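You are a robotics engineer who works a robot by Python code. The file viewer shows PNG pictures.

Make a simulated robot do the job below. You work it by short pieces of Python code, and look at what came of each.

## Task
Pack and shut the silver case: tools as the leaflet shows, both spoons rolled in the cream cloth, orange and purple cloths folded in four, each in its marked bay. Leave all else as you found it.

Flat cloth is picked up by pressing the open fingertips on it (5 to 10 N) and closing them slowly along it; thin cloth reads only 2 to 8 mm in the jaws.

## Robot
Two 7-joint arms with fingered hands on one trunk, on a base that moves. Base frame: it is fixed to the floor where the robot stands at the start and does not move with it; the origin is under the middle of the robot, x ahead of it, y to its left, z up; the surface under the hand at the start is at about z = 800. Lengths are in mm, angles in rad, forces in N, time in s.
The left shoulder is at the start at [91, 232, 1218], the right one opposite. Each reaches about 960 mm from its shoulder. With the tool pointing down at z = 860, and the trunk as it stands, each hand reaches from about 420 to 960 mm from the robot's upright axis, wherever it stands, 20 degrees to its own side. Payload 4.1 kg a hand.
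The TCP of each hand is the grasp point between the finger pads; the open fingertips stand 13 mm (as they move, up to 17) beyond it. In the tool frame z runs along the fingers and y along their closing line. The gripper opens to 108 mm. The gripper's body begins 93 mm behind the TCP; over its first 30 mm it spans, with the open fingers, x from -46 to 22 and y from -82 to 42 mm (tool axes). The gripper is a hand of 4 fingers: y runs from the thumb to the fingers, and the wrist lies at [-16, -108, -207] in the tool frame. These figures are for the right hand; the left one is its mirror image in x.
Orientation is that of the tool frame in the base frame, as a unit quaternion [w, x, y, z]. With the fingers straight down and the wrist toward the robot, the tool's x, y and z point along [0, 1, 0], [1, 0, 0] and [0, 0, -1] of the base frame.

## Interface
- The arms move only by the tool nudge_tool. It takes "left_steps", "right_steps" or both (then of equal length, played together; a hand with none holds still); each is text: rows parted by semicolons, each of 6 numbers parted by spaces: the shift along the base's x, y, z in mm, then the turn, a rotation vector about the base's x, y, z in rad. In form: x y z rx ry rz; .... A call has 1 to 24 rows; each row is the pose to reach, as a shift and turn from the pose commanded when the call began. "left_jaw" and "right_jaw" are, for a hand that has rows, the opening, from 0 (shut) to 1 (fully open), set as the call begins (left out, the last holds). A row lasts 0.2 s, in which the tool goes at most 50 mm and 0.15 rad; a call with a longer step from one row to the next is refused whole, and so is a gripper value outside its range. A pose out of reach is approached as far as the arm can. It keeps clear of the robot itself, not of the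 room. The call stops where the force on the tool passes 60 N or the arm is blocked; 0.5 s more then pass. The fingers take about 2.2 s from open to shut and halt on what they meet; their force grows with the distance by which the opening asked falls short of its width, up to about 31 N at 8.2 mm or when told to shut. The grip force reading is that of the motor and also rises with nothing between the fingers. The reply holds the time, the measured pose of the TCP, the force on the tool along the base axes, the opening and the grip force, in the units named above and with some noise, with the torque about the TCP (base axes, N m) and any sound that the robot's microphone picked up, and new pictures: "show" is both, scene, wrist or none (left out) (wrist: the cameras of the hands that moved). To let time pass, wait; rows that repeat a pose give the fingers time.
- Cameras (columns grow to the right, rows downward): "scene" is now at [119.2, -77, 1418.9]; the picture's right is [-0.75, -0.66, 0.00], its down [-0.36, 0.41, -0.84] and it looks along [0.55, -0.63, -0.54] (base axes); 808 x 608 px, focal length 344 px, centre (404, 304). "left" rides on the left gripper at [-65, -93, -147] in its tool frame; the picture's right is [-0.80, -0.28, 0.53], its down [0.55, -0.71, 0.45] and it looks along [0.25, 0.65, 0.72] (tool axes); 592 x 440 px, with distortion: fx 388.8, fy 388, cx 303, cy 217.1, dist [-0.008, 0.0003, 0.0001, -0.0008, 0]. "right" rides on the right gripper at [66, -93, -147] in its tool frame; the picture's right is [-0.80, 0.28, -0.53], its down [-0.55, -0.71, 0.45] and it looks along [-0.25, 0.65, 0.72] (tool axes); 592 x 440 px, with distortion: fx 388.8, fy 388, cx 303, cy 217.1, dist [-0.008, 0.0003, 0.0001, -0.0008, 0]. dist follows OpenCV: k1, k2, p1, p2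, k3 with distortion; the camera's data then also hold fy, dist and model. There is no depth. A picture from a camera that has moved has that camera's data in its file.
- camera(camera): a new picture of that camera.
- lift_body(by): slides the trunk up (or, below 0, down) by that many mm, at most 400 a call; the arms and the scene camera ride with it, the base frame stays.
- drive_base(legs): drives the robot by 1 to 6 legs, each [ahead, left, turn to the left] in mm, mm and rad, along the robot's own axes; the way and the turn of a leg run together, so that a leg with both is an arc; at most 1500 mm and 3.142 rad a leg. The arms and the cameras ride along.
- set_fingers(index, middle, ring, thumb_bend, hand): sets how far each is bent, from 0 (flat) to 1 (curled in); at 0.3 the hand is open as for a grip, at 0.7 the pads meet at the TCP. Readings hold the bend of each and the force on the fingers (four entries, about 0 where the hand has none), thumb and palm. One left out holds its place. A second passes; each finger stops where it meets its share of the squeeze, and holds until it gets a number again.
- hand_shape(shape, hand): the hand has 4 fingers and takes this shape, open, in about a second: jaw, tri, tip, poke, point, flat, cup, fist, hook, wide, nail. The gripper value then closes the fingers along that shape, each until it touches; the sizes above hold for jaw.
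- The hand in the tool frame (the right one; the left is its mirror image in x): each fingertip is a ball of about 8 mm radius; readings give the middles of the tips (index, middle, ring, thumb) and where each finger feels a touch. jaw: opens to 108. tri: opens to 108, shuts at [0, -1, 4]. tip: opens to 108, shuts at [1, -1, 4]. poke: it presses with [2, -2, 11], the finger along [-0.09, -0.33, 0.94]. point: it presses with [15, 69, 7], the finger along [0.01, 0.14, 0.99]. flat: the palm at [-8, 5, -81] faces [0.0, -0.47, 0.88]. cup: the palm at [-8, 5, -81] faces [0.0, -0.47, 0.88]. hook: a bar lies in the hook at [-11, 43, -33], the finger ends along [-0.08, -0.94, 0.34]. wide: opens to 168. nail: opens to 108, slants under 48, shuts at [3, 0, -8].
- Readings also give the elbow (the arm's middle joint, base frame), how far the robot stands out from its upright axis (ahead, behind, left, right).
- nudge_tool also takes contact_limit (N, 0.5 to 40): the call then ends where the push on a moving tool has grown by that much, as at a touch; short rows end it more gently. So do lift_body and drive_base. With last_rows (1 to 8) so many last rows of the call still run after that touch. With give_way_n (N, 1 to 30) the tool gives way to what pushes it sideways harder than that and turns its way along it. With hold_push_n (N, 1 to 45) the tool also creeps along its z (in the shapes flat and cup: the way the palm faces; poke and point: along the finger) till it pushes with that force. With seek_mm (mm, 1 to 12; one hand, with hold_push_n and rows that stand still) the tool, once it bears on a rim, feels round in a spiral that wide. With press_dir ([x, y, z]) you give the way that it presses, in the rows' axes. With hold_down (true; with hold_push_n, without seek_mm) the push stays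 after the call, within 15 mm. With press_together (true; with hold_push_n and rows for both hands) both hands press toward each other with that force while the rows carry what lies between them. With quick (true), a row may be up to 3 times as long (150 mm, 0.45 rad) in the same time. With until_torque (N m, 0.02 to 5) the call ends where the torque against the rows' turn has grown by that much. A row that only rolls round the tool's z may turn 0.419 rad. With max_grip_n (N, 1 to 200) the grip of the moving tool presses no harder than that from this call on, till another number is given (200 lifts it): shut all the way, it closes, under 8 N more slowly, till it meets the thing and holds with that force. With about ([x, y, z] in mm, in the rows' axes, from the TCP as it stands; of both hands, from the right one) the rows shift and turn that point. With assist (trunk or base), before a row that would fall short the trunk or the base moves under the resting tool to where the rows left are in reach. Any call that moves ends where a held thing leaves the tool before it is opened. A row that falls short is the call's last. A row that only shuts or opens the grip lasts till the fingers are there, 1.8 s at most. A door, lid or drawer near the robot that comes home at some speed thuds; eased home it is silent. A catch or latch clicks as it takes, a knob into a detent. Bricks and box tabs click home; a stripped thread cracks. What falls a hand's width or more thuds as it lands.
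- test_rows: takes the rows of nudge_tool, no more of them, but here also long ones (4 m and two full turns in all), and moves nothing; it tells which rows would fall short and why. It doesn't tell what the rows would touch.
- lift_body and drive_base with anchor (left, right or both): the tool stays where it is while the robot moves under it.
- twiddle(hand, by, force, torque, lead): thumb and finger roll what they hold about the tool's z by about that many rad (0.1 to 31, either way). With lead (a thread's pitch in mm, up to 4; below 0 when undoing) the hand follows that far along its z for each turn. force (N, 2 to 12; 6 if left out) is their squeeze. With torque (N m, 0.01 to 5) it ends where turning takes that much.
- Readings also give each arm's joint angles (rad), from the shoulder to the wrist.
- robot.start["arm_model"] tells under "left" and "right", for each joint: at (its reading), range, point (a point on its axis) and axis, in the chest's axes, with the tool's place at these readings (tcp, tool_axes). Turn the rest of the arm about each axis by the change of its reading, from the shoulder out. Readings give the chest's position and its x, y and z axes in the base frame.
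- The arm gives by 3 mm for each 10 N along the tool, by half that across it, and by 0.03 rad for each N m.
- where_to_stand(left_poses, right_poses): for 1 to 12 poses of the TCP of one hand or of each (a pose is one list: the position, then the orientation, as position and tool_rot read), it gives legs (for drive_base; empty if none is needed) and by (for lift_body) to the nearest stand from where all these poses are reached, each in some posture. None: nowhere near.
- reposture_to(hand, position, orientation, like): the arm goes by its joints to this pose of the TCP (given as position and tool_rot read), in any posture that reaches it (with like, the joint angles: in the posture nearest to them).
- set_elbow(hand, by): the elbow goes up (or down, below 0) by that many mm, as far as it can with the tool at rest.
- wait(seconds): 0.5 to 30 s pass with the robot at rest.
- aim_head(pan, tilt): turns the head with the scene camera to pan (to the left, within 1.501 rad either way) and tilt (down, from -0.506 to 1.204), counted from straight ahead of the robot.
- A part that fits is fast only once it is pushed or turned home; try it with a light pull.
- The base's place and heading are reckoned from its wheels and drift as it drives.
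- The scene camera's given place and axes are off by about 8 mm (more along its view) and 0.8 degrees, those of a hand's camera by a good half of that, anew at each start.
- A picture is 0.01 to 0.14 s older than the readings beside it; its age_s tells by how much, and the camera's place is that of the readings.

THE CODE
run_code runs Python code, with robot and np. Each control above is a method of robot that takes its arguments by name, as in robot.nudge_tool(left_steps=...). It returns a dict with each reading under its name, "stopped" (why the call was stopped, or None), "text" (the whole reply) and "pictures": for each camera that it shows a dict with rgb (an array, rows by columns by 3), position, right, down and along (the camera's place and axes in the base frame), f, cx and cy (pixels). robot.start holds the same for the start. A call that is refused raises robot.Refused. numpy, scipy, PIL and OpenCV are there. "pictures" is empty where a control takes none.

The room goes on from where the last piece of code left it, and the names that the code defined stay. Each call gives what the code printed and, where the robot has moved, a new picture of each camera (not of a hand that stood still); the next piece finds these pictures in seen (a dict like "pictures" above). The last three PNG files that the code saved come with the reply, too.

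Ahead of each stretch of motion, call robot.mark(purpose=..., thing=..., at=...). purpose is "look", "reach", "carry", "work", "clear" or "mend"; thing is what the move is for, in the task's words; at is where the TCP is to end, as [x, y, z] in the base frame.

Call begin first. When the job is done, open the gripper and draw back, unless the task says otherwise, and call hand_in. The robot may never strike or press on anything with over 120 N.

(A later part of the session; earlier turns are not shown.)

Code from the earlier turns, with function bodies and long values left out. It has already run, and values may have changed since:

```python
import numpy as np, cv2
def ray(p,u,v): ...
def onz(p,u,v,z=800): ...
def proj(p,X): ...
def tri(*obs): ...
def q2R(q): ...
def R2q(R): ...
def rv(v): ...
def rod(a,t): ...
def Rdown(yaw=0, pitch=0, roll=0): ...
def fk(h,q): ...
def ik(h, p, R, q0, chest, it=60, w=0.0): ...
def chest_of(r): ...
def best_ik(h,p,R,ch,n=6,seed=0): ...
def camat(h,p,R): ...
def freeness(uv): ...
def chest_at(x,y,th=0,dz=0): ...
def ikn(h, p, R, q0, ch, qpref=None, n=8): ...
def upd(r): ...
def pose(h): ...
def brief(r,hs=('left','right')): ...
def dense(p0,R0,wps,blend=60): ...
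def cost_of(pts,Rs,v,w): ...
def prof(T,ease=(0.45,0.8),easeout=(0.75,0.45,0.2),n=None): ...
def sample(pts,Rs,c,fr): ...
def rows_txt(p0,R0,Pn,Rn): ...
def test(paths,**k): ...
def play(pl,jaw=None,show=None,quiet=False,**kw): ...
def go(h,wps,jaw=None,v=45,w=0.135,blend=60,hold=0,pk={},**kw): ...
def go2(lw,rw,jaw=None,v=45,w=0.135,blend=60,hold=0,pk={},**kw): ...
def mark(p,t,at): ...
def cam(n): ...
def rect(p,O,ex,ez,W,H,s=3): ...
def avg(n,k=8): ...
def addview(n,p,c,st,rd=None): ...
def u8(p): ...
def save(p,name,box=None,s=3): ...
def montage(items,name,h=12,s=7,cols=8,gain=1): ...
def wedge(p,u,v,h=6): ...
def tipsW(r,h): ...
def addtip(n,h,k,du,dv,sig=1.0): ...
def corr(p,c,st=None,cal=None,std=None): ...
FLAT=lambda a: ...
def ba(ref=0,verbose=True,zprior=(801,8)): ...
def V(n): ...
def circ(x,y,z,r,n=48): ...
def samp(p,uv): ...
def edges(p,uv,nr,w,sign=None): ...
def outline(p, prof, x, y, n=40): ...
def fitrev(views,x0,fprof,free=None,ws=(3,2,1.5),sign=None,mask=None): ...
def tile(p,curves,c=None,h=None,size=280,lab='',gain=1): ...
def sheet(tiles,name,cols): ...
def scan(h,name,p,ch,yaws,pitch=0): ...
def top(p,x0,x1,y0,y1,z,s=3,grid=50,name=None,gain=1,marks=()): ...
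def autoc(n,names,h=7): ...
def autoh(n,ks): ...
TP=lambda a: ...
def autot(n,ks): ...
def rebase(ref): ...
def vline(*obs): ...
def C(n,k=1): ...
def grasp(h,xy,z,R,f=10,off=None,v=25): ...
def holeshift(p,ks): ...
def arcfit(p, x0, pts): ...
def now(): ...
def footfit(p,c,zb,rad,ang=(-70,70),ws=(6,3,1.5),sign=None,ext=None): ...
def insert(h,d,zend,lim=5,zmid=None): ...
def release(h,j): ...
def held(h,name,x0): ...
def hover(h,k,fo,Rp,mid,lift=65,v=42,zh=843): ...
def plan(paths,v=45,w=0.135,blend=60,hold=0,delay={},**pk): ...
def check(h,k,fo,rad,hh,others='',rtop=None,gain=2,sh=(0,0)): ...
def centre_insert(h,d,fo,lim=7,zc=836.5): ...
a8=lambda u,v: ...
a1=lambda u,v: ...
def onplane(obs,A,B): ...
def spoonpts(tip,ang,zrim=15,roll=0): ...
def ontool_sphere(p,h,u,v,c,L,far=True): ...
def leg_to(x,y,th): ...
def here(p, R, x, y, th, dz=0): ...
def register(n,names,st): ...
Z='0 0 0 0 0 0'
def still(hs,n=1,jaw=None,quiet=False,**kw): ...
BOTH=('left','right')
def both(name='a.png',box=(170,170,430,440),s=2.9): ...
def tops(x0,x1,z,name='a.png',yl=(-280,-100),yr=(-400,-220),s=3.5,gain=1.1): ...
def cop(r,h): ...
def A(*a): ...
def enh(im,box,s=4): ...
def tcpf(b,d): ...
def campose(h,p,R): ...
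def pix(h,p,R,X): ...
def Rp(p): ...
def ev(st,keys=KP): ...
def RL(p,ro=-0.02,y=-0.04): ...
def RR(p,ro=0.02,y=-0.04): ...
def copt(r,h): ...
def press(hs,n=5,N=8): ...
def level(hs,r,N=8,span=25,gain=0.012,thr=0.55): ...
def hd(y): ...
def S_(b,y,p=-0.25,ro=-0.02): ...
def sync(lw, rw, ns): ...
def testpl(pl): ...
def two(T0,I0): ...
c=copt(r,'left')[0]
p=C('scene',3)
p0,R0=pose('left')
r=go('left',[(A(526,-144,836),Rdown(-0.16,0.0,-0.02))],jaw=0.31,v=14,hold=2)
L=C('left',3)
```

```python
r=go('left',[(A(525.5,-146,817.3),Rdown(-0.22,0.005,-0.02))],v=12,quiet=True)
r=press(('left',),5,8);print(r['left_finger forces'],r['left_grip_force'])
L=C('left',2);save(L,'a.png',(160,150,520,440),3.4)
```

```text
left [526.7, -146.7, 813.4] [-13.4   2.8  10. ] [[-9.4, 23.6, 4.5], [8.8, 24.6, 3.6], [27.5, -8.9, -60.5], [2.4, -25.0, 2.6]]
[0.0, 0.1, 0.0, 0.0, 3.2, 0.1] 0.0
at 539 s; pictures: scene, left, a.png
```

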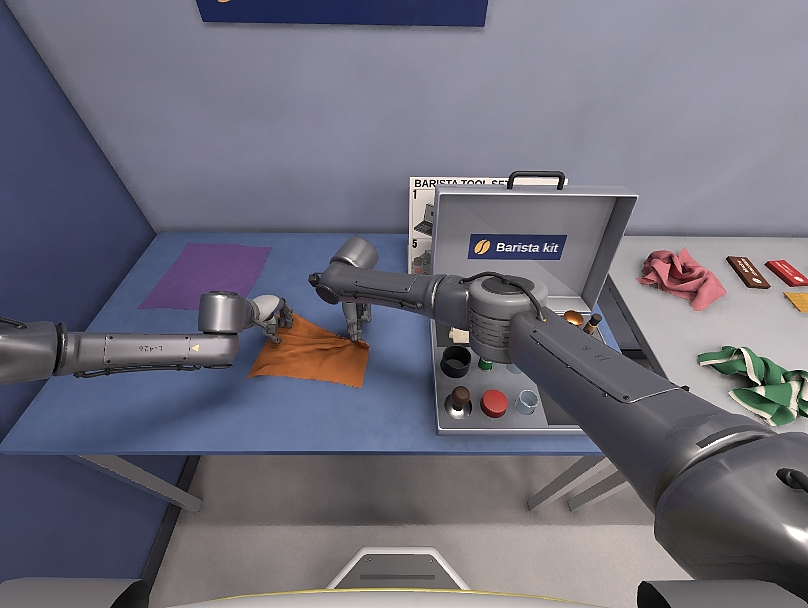

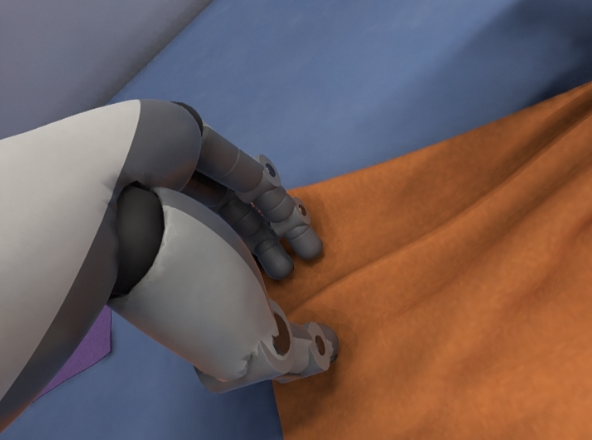

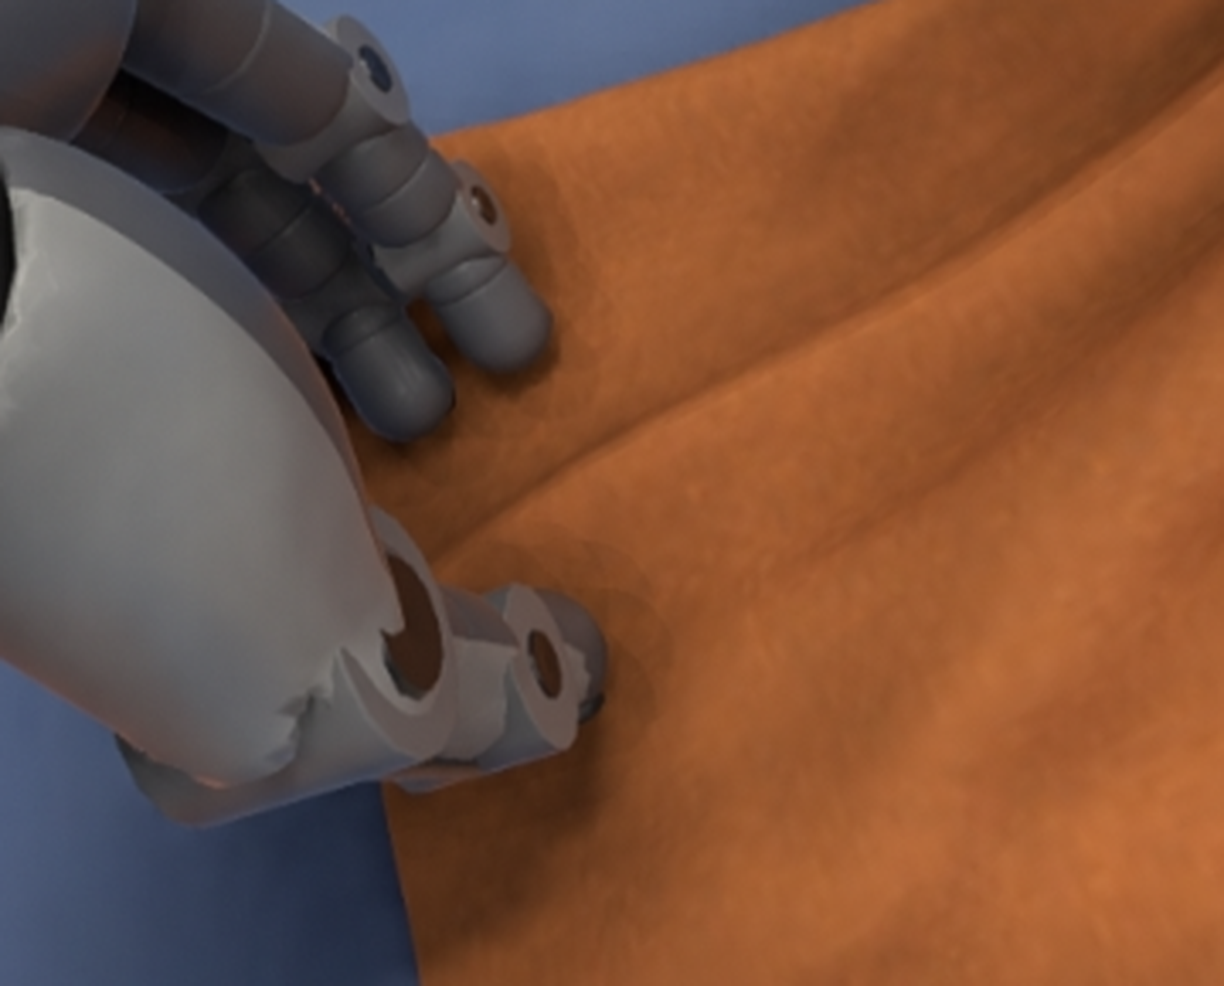

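```python
def closeon(h,dp,n=6,N=7):
    R0=pose(h)[1];dd=R0[:2,1]/np.linalg.norm(R0[:2,1]);ax=A(dd[1],-dd[0],0)*dp
    rows=['0 0 0 %.4f %.4f 0'%(ax[0]*f,ax[1]*f) for f in [0.7,1]+[1]*(n-2)]
    r=upd(robot.nudge_tool(**{h+'_steps':'; '.join(rows),h+'_jaw':0.0},hold_push_n=N))
    print(r['time'],r[h+'_position'],r[h+'_finger_gap'],r[h+'_grip_force'],r[h+'_fingertips'],np.round(copt(r,h)[:3],1));return r
r=closeon('left',-0.02,6)
L=C('left',1);save(L,'a.png',(160,150,520,440),3.4)
```

```text
540.8 [524.4, -146.2, 813.4] 0.0 9.7 [[-9.9, 4.2, 5.3], [9.1, 5.3, 5.1], [27.5, -8.9, -60.5], [-0.3, -9.7, 5.1]] [-5.1  1.4 10. ]
at 541 s; pictures: scene, left, a.png
```

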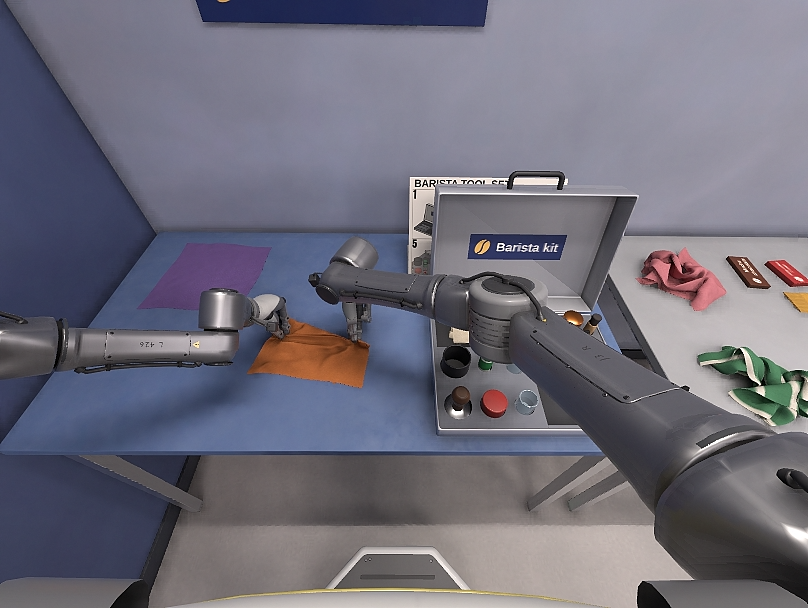

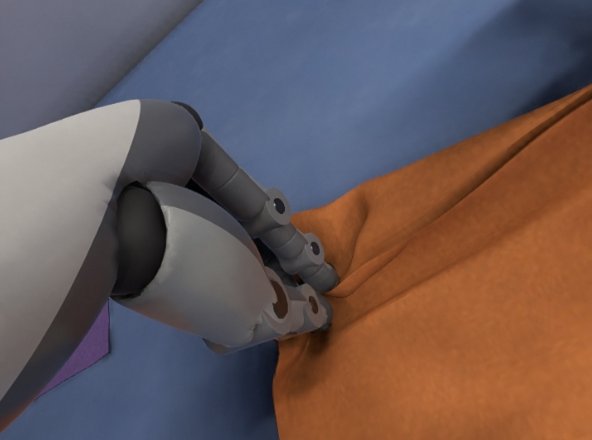

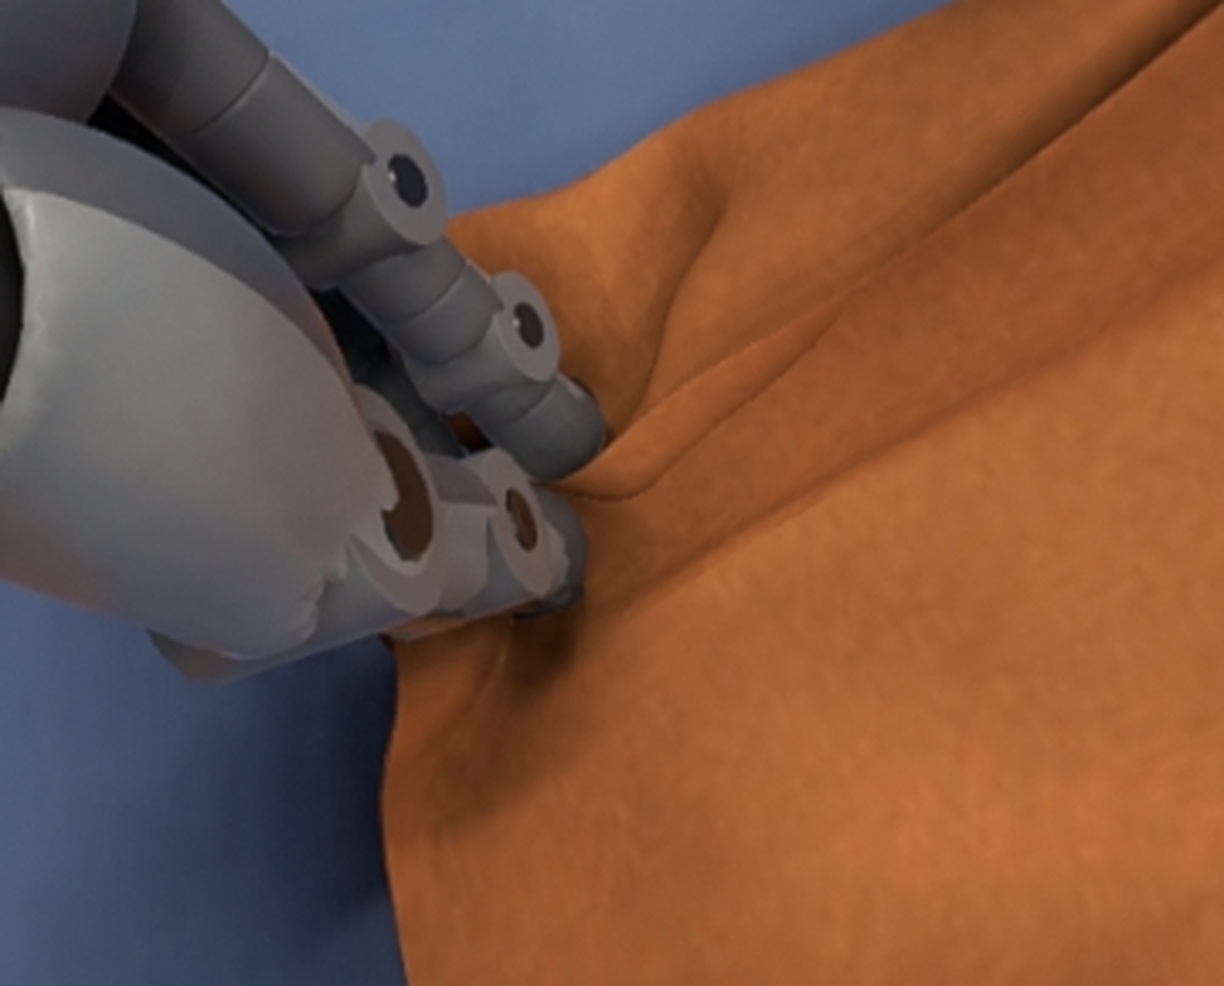

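```python
r=upd(robot.nudge_tool(left_steps='; '.join([Z]*3),left_jaw=0.0,hold_push_n=6))
print(r['time'],r['left_position'],r['left_finger_gap'],r['left_grip_force'],r['left_fingertips'])
p0,R0=pose('left')
r=go('left',[(p0+[0,-1,9],R0),(p0+[-3,-5,30],R0)],jaw=0,v=6,blend=5)
print(r['left_fingertips'])
L=C('left',2);save(L,'a.png',(160,150,520,440),3.4)
```

```text
542.8 [524.7, -147.4, 814.0] 0.0 30.9 [[-11.0, 5.4, 4.5], [9.5, -0.3, 0.9], [27.5, -3.4, -70.8], [-3.1, -4.6, 2.4]]
t 544.9 stopped None {}
  left [521.6, -151.2, 841.3] [0.002, 0.78, 0.625, -0.014] F [-0.4, 0.1, -0.2] gap 0.0 grip 31.2 ff [0.0, 0.0, 0.0, 0.0, 0.0, 0.0] 
     q [0.955, 1.073, -1.648, 1.698, 0.365, -0.588, 1.471] elb [211.9, 93.2, 1229.7]
  >> left joints allow a turn about the tool's z of: [2.094, -1.222]
[[-11.0, 5.4, 4.5], [9.5, -0.3, 0.9], [27.5, -3.4, -70.8], [-3.1, -4.6, 2.4]]
at 545 s; pictures: scene, left, a.png
```

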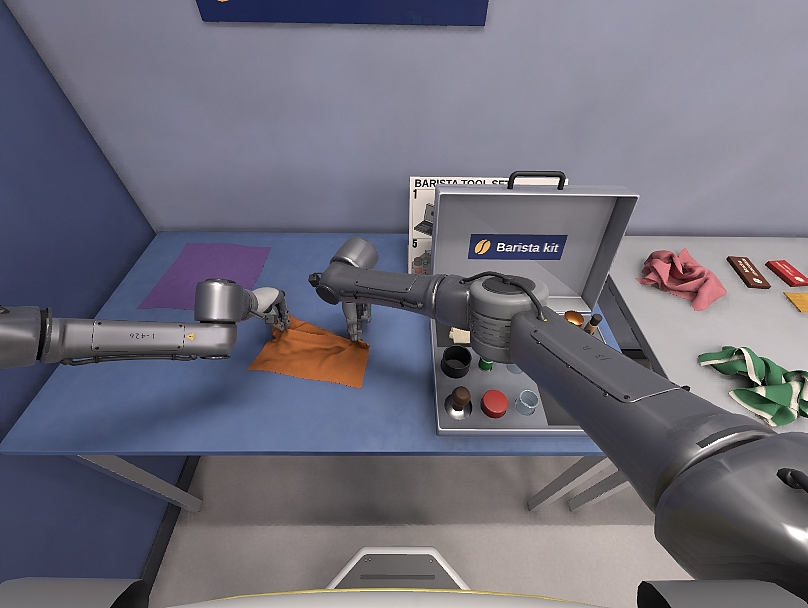

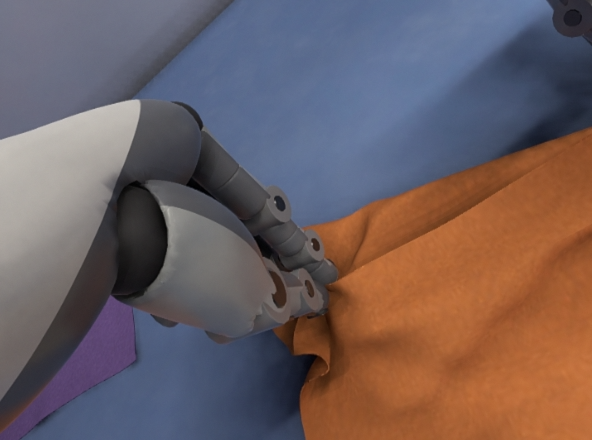

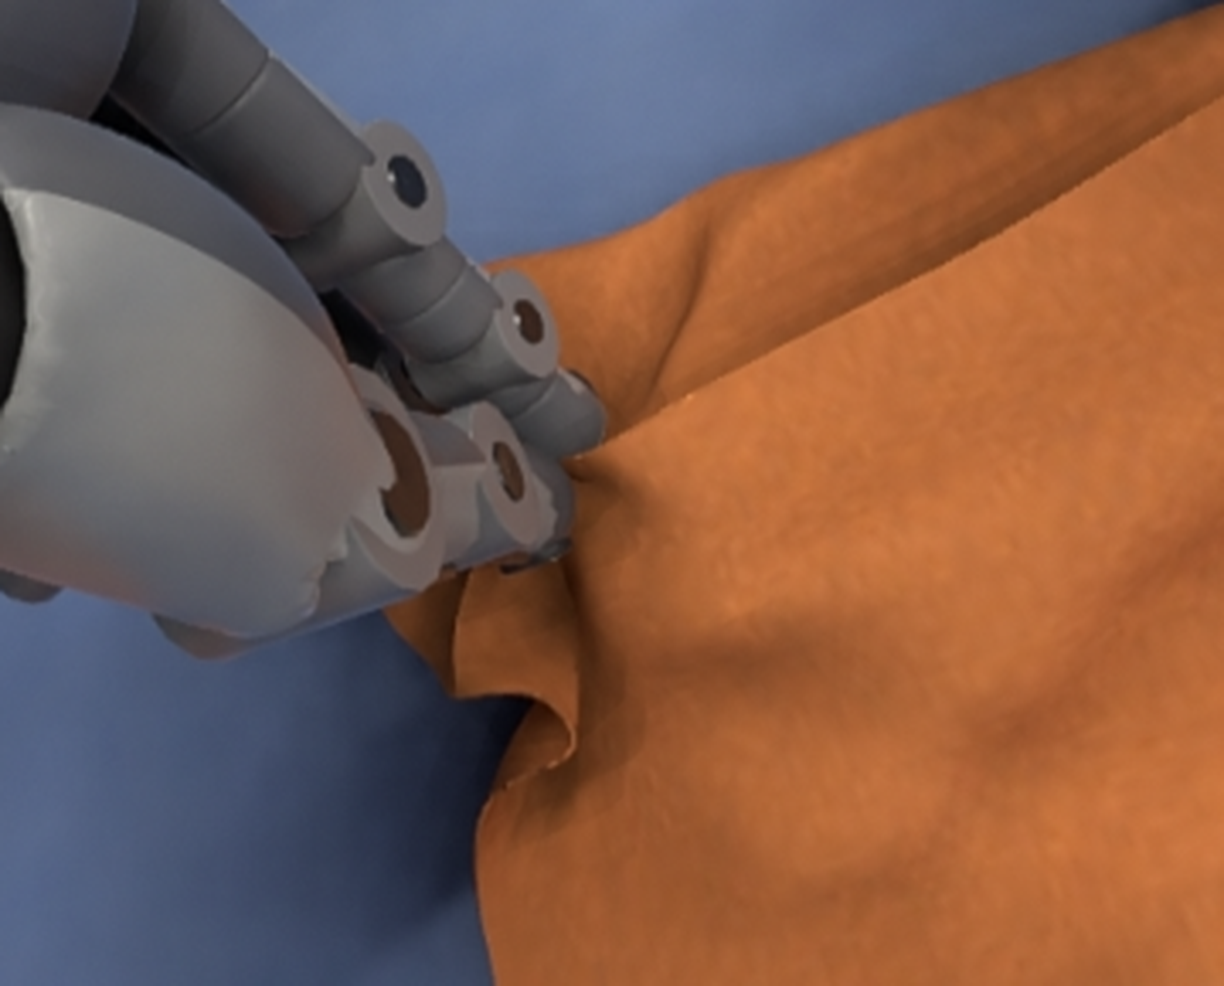

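```python
lw=[(A(500,-151,900),Rdown(-0.18,0,-0.02)),(A(440,-148,975),Rdown(-0.1,0,-0.02)),(A(352,-144,980),Rdown(-0.04,0,-0.02))]
rw=[(A(472,-333,892),RR(-0.36)),(A(424,-331,972),RR(-0.08)),(A(345,-328,980),RR(0))]
pl=sync(lw,rw,[4,5,5])
print(np.round(np.linalg.norm(pl['left'][0]-pl['right'][0],axis=1)))
if testpl(pl):
    mark('work','orange cloth (first fold)',lw[-1][0])
    r=play(pl);print(r['left_fingertips'],r['right_fingertips'])
    L=C('left',2);Rr_=C('right',2);S=C('scene',3)
    save(np.clip(np.hstack([L['rgb'][:,200:],Rr_['rgb'][:,:400]])*1.4,0,255),'a.png',None,1.9)
    save(np.clip(S['rgb']*1.4,0,255),'c.png',(190,295,350,420),7)
```

```text
[186. 185. 185. 185. 184. 184. 184. 184. 184. 184. 184. 184. 184. 184. 184. 184. 184.]
17 rows; every row is in reach
t 548.8 stopped None {}
  left [352.6, -143.6, 980.7] [0.007, 0.723, 0.691, -0.007] F [0.3, 0.3, -0.9] gap 0.0 grip 30.8 ff [0.0, 0.0, 0.1, 0.0, 0.0, 0.0] 
     q [0.946, 1.459, -1.634, 2.464, 0.23, -1.068, 1.749] elb [123.6, 170.7, 1318.8]
  right [344.5, -330.2, 980.9] [-0.005, 0.722, 0.691, 0.008] F [0.7, -0.2, 0.5] gap 0.0 grip 30.8 ff [0.1, 0.1, 0.1, 0.0, 0.1, 0.0] 
     q [1.19, 0.309, -1.527, 2.08, 0.515, -1.763, 1.957] elb [275.5, -686.7, 1181.5]
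  >> left joints allow a turn about the tool's z of: [1.047, -0.873]
  >> right joints allow a turn about the tool's z of: [1.047, -1.571]
[[-12.4, 6.8, 6.3], [11.5, -12.1, -4.8], [27.5, -3.4, -70.8], [-2.4, 0.5, 1.8]] [[10.1, 0.2, 3.7], [-10.0, -0.2, 3.6], [-26.9, -3.6, -71.2], [1.4, -8.8, 2.4]]
at 549 s; pictures: scene, right, left, a.png, c.png
```

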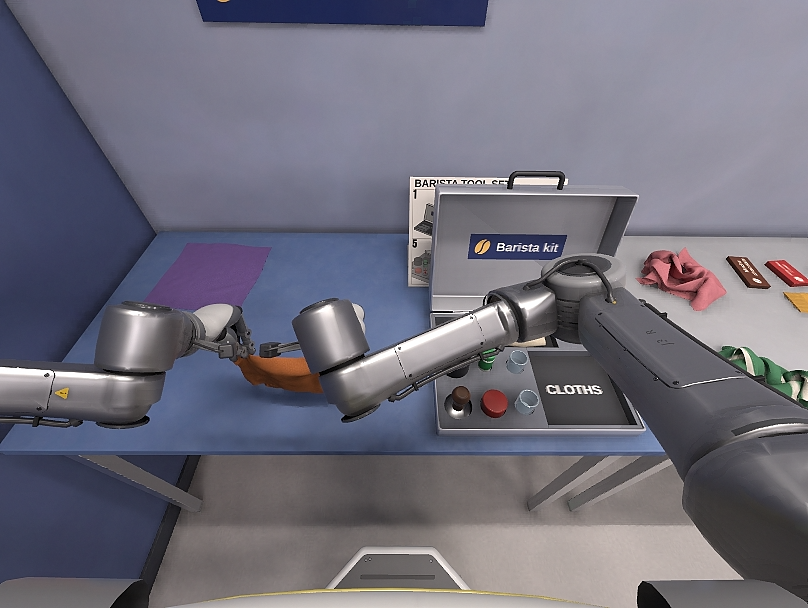

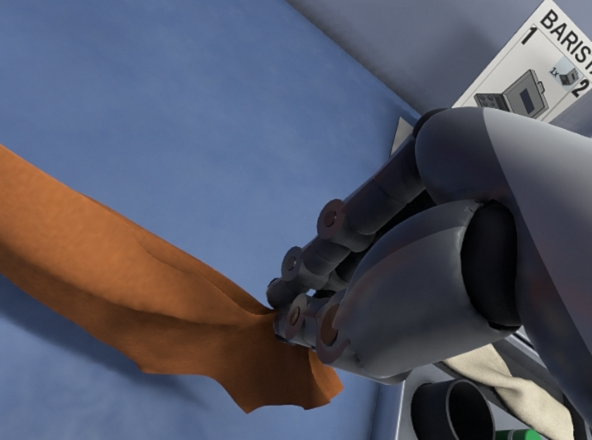

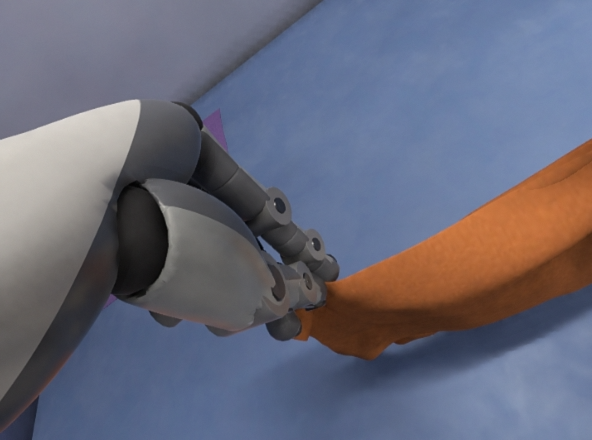

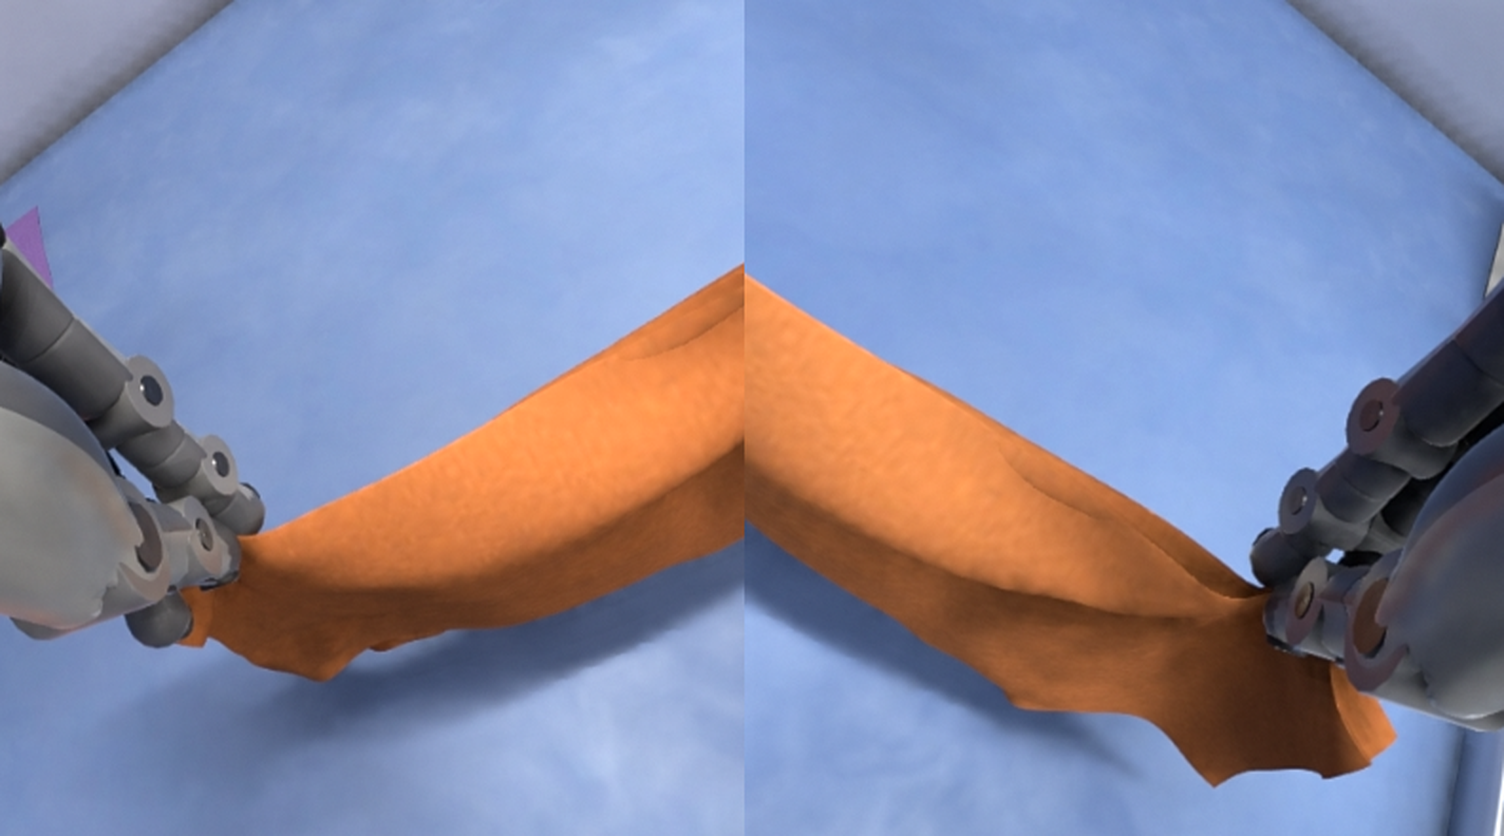

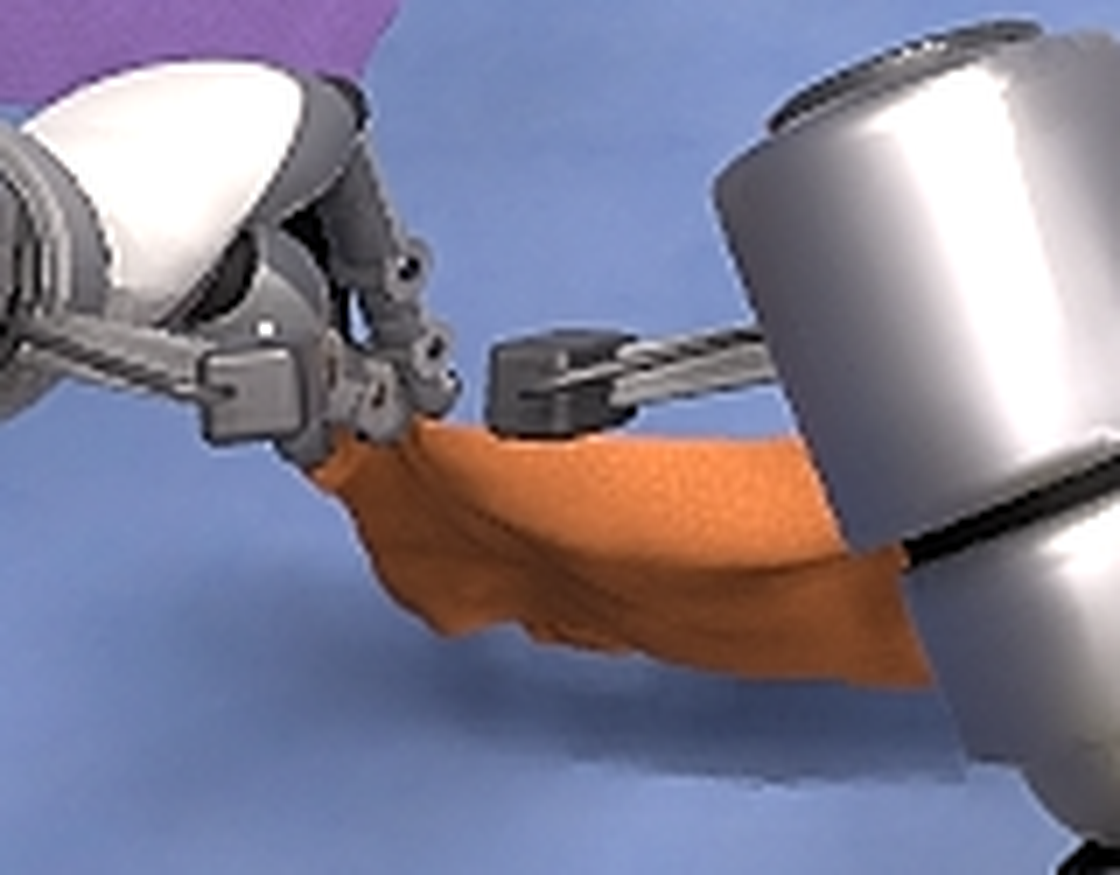

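```python
RLc=pose('left')[1]
lw=[(A(353,-143.5,948),RLc),(A(400,-144,903),RLc),(A(450,-145,860),RLc),(A(487,-146,833),RLc),(A(505,-146,824),RLc)]
rw=[(A(345,-330,948),RR(0)),(A(392,-332,903),RR(-0.15)),(A(441,-335,861),RR(-0.36)),(A(477,-338,837),RR(-0.5)),(A(495,-339,829),RR(-0.55))]
pl=sync(lw,rw,[2,4,4,3,2])
print(np.round(np.linalg.norm(pl['left'][0]-pl['right'][0],axis=1)))
if testpl(pl):
    mark('work','orange cloth (first fold)',lw[-1][0])
    r=play(pl);print(r['left_fingertips'],r['right_fingertips'])
    p=C('scene',4);top(p,320,580,-430,-60,804,3.5,grid=20,name='b.png',gain=1.25)
```

```text
[187. 187. 187. 187. 187. 188. 188. 189. 189. 190. 190. 191. 192. 192. 193. 193. 193. 193.]
18 rows; every row is in reach
t 553.6 stopped None {}
  left [503.7, -145.6, 823.3] [0.007, 0.72, 0.694, -0.007] F [-1.0, -0.5, -0.8] gap 0.0 grip 30.9 ff [0.0, 0.1, 0.1, 0.0, 0.0, 0.1] 
     q [0.897, 1.058, -1.639, 1.731, 0.243, -0.744, 1.702] elb [202.7, 97.2, 1213.0]
  right [496.0, -336.4, 829.5] [-0.206, 0.691, 0.669, -0.181] F [-0.5, -0.4, -0.8] gap 0.0 grip 30.8 ff [0.0, 0.0, 0.1, 0.0, 0.1, 0.1] 
     q [1.194, 0.044, -1.398, 0.904, 1.175, -1.21, 1.11] elb [267.6, -586.9, 1165.8]
  >> left joints allow a turn about the tool's z of: [2.618, -1.047]
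  >> right joints allow a turn about the tool's z of: [0.349, -0.873]
[[-12.4, 6.8, 6.3], [11.5, -12.1, -4.8], [27.5, -3.4, -70.8], [-2.4, 0.5, 1.8]] [[10.1, 0.2, 3.7], [-9.9, 0.9, 3.8], [-26.9, -3.6, -71.2], [0.8, -7.8, 3.6]]
at 554 s; pictures: scene, right, left, b.png
```

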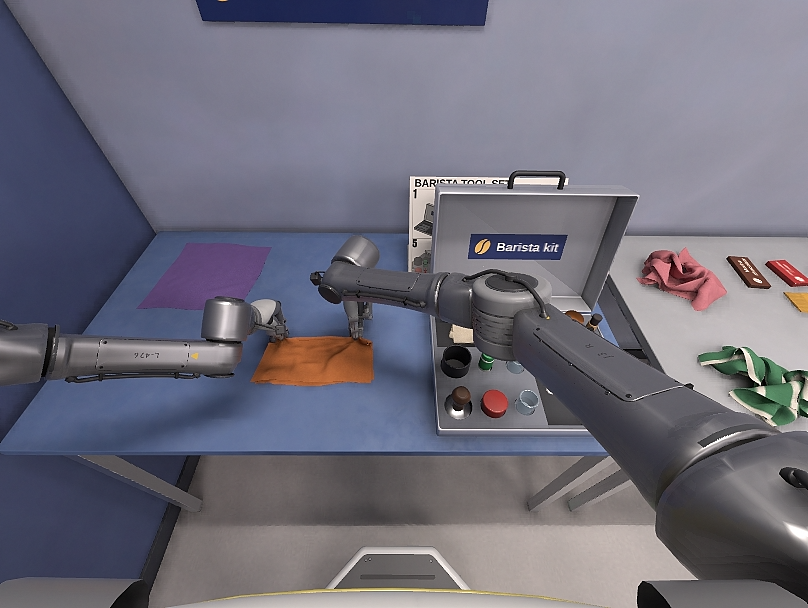

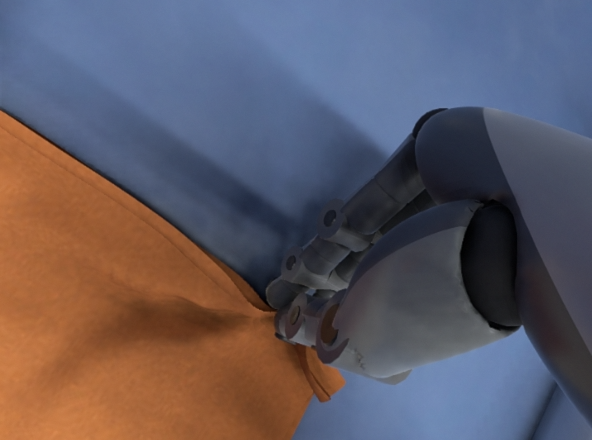

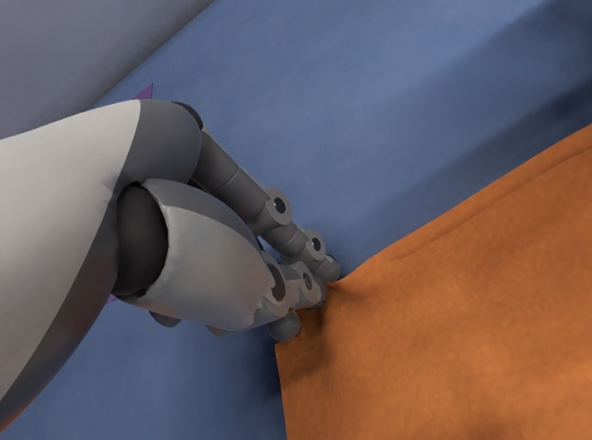

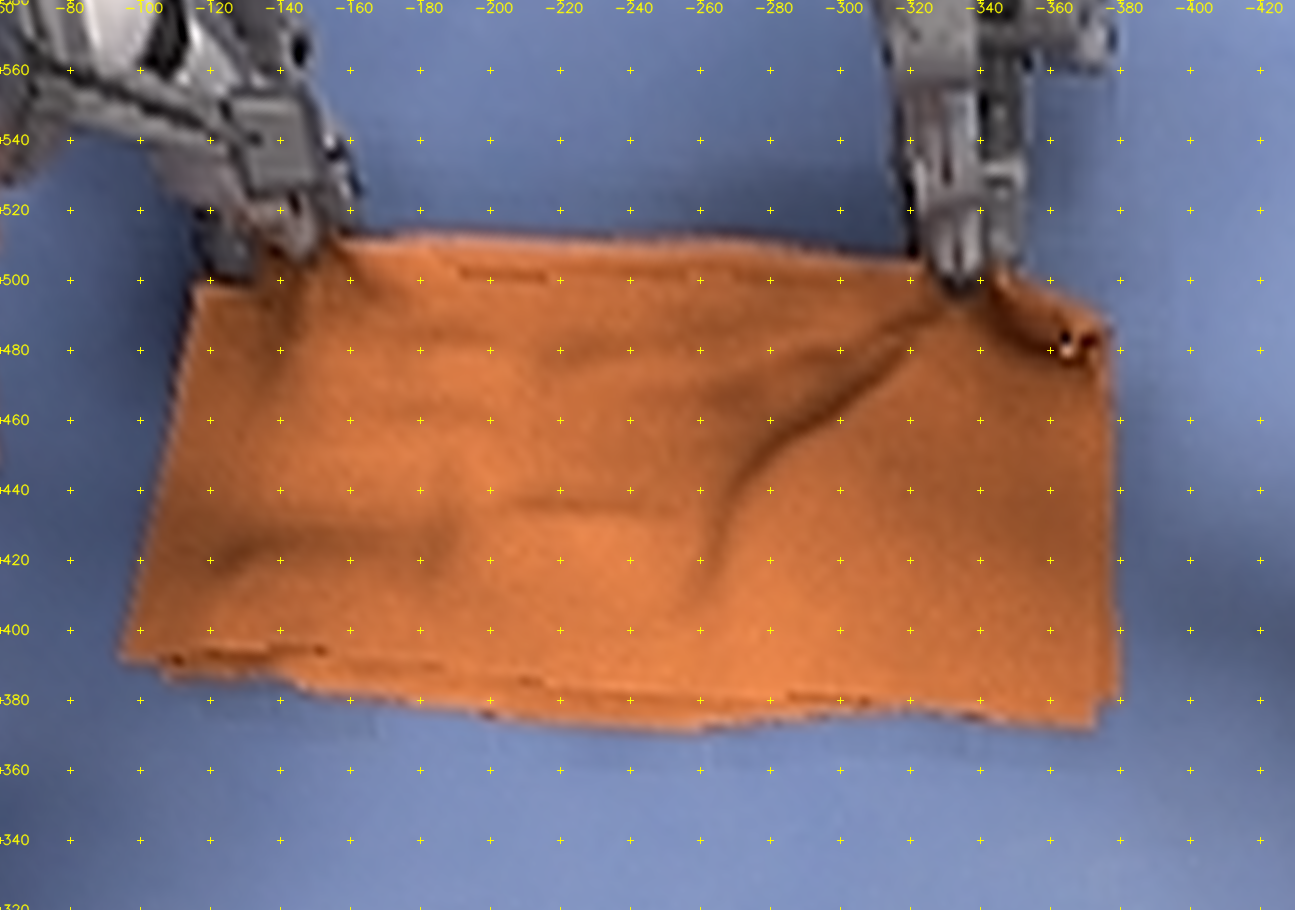

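```python
mark('clear','orange cloth',(505,-146,865))
r=still(BOTH,3,jaw=0.26,quiet=True)
pl_,Rl=pose('left');pr_,Rr=pose('right')
r=go2([(pl_+[4,0,18],Rl),(A(505,-140,880),Rdown(-0.4,0,-0.02))],[(pr_+[10,0,16],Rr),(A(480,-345,885),Rdown(0.3,-0.25,0.02))],v=22,blend=15)
p=C('scene',4);top(p,320,580,-430,-60,804,3.5,grid=20,name='b.png',gain=1.25)
for xl,xr in ((487,400),(490,398)):
    lw=[(A(xl,-215,875),Rdown(-1.4,0,-0.02)),(A(xl,-245,850),Rdown(-1.65,0,-0.02)),(A(xl,-245,814),Rdown(-1.65,0,-0.02))]
    rw=[(A(xr,-275,875),Rdown(1.25,0,0.02)),(A(xr,-238,850),Rdown(1.49,0,0.02)),(A(xr,-238,814),Rdown(1.49,0,0.02))]
    t=test({'left':lw,'right':rw},v=30)
```

```text
t 557.0 stopped None {}
  left [503.9, -141.0, 879.8] [0.006, 0.835, 0.55, -0.005] F [-0.4, -0.2, -0.3] gap 28.9 grip 0.0 ff [0.0, 0.0, 0.0, 0.0, 0.0, 0.0] 
     q [1.068, 1.189, -1.77, 1.787, 0.356, -0.433, 1.389] elb [202.5, 112.1, 1279.8]
  right [479.1, -346.4, 886.5] [-0.081, 0.588, 0.799, -0.097] F [-0.4, -1.2, -0.6] gap 28.7 grip 0.2 ff [0.0, 0.0, 0.1, 0.0, 0.1, 0.1] 
     q [1.197, 0.305, -1.492, 1.478, 0.848, -1.129, 1.215] elb [278.8, -683.0, 1188.3]
  >> left joints allow a turn about the tool's z of: [6.283, -1.745]
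  >> right joints allow a turn about the tool's z of: [1.396, -1.571]
13 rows; every row is in reach
13 rows; every row is in reach
at 557 s; pictures: scene, right, left, b.png
```

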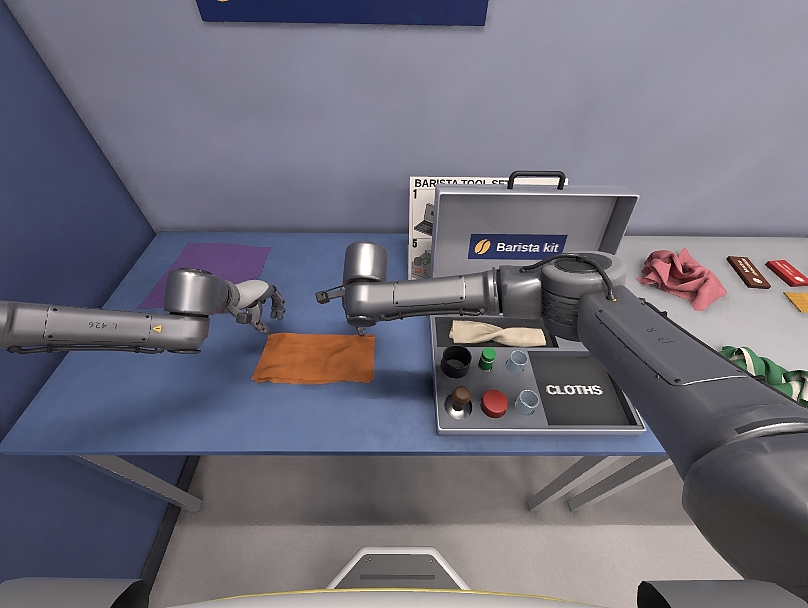

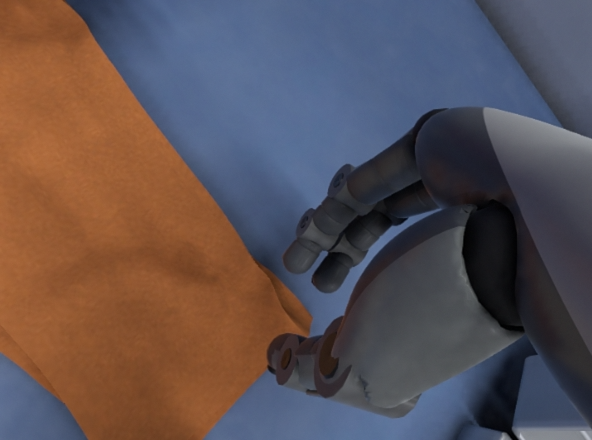

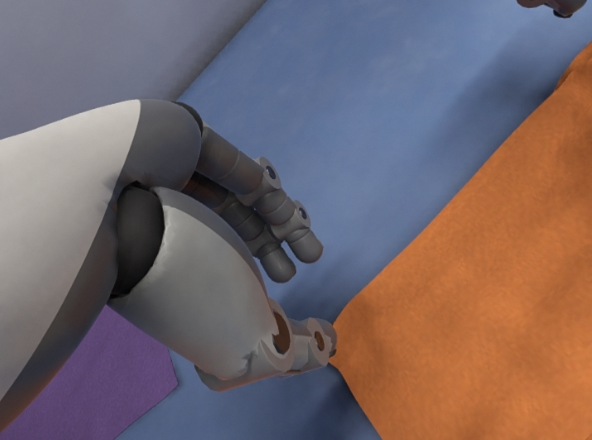

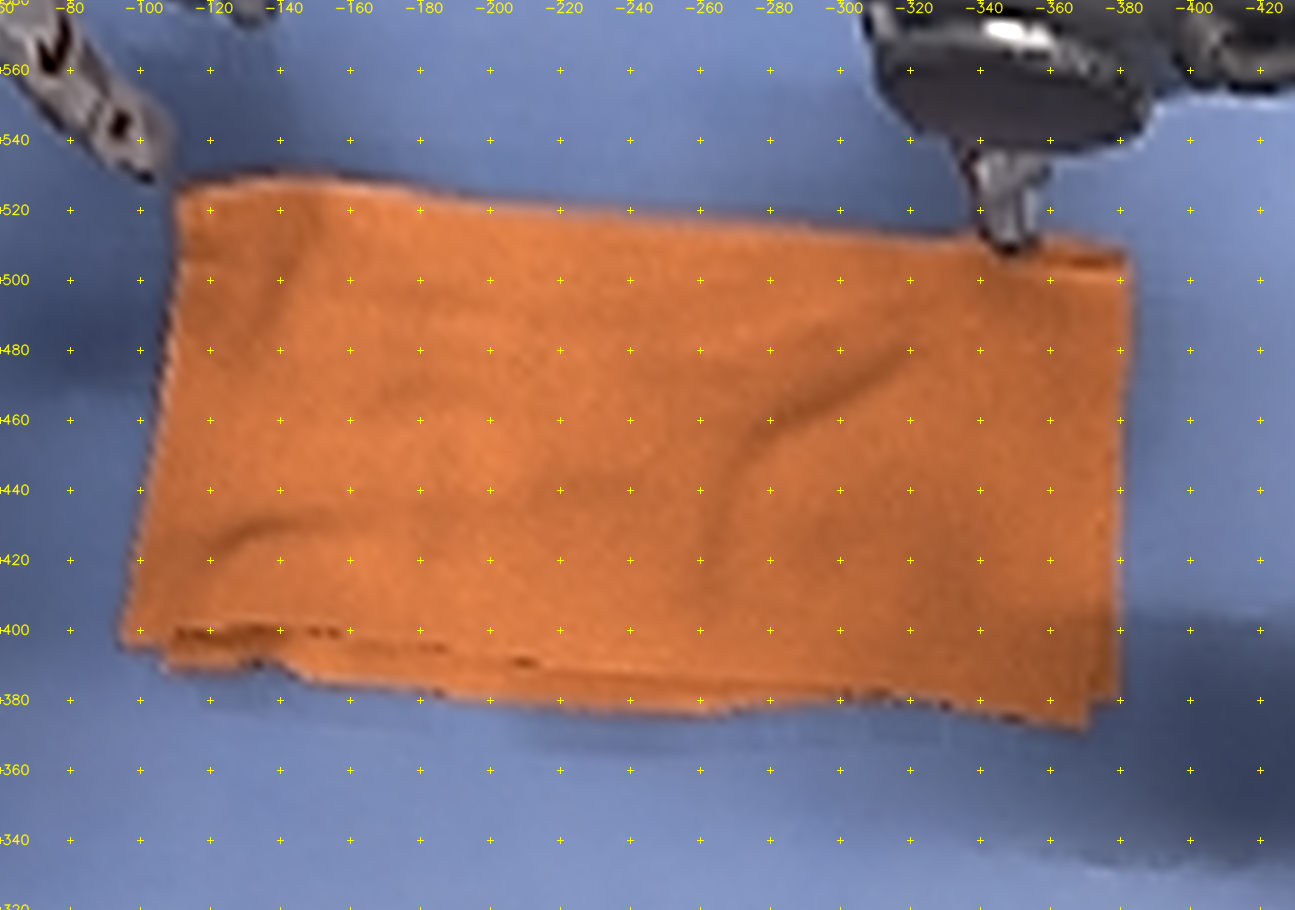

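```python
YL=-np.pi/2-0.065;YR=np.pi/2-0.065
lw=[(A(500,-205,872),Rdown(-1.35,0,-0.02)),(A(497,-245,842),Rdown(YL,0,-0.02))]
rw=[(A(412,-285,875),Rdown(1.2,0,0.02)),(A(409,-239.5,842),Rdown(YR,0,0.02))]
mark('reach','orange cloth (second fold)',(497,-245,813))
r=go2(lw,rw,jaw=(0.38,0.38),v=28,blend=25)
print(r['left_fingertips'],r['right_fingertips'])
```

```text
t 559.8 stopped None {}
  left [498.6, -245.0, 842.3] [-0.001, 0.999, -0.033, -0.012] F [0.8, -0.7, 0.9] gap 40.0 grip 0.1 ff [0.1, 0.0, 0.0, 0.0, 0.0, 0.0] 
     q [1.358, 0.78, -2.276, 1.208, 0.099, 0.646, 1.031] elb [305.3, -24.3, 1286.1]
  right [410.9, -237.8, 841.6] [-0.016, 0.032, 0.999, 0.001] F [0.1, -0.3, 0.4] gap 41.7 grip 0.1 ff [0.0, 0.0, 0.0, 0.0, 0.0, 0.0] 
     q [1.349, 0.168, -1.765, 1.353, 1.538, -0.422, -0.154] elb [290.3, -617.3, 1222.7]
  >> left joints allow a turn about the tool's z of: [2.793, -1.396]
  >> right joints allow a turn about the tool's z of: [0.0, 0.0]
[[-9.3, 28.0, 3.8], [8.7, 27.4, 5.5], [27.3, -7.5, -60.1], [2.5, -28.6, 3.1]] [[9.0, 28.8, 4.7], [-8.8, 27.9, 3.6], [-27.1, -7.8, -60.4], [-1.9, -28.1, 2.9]]
at 560 s; pictures: scene, right, left
```

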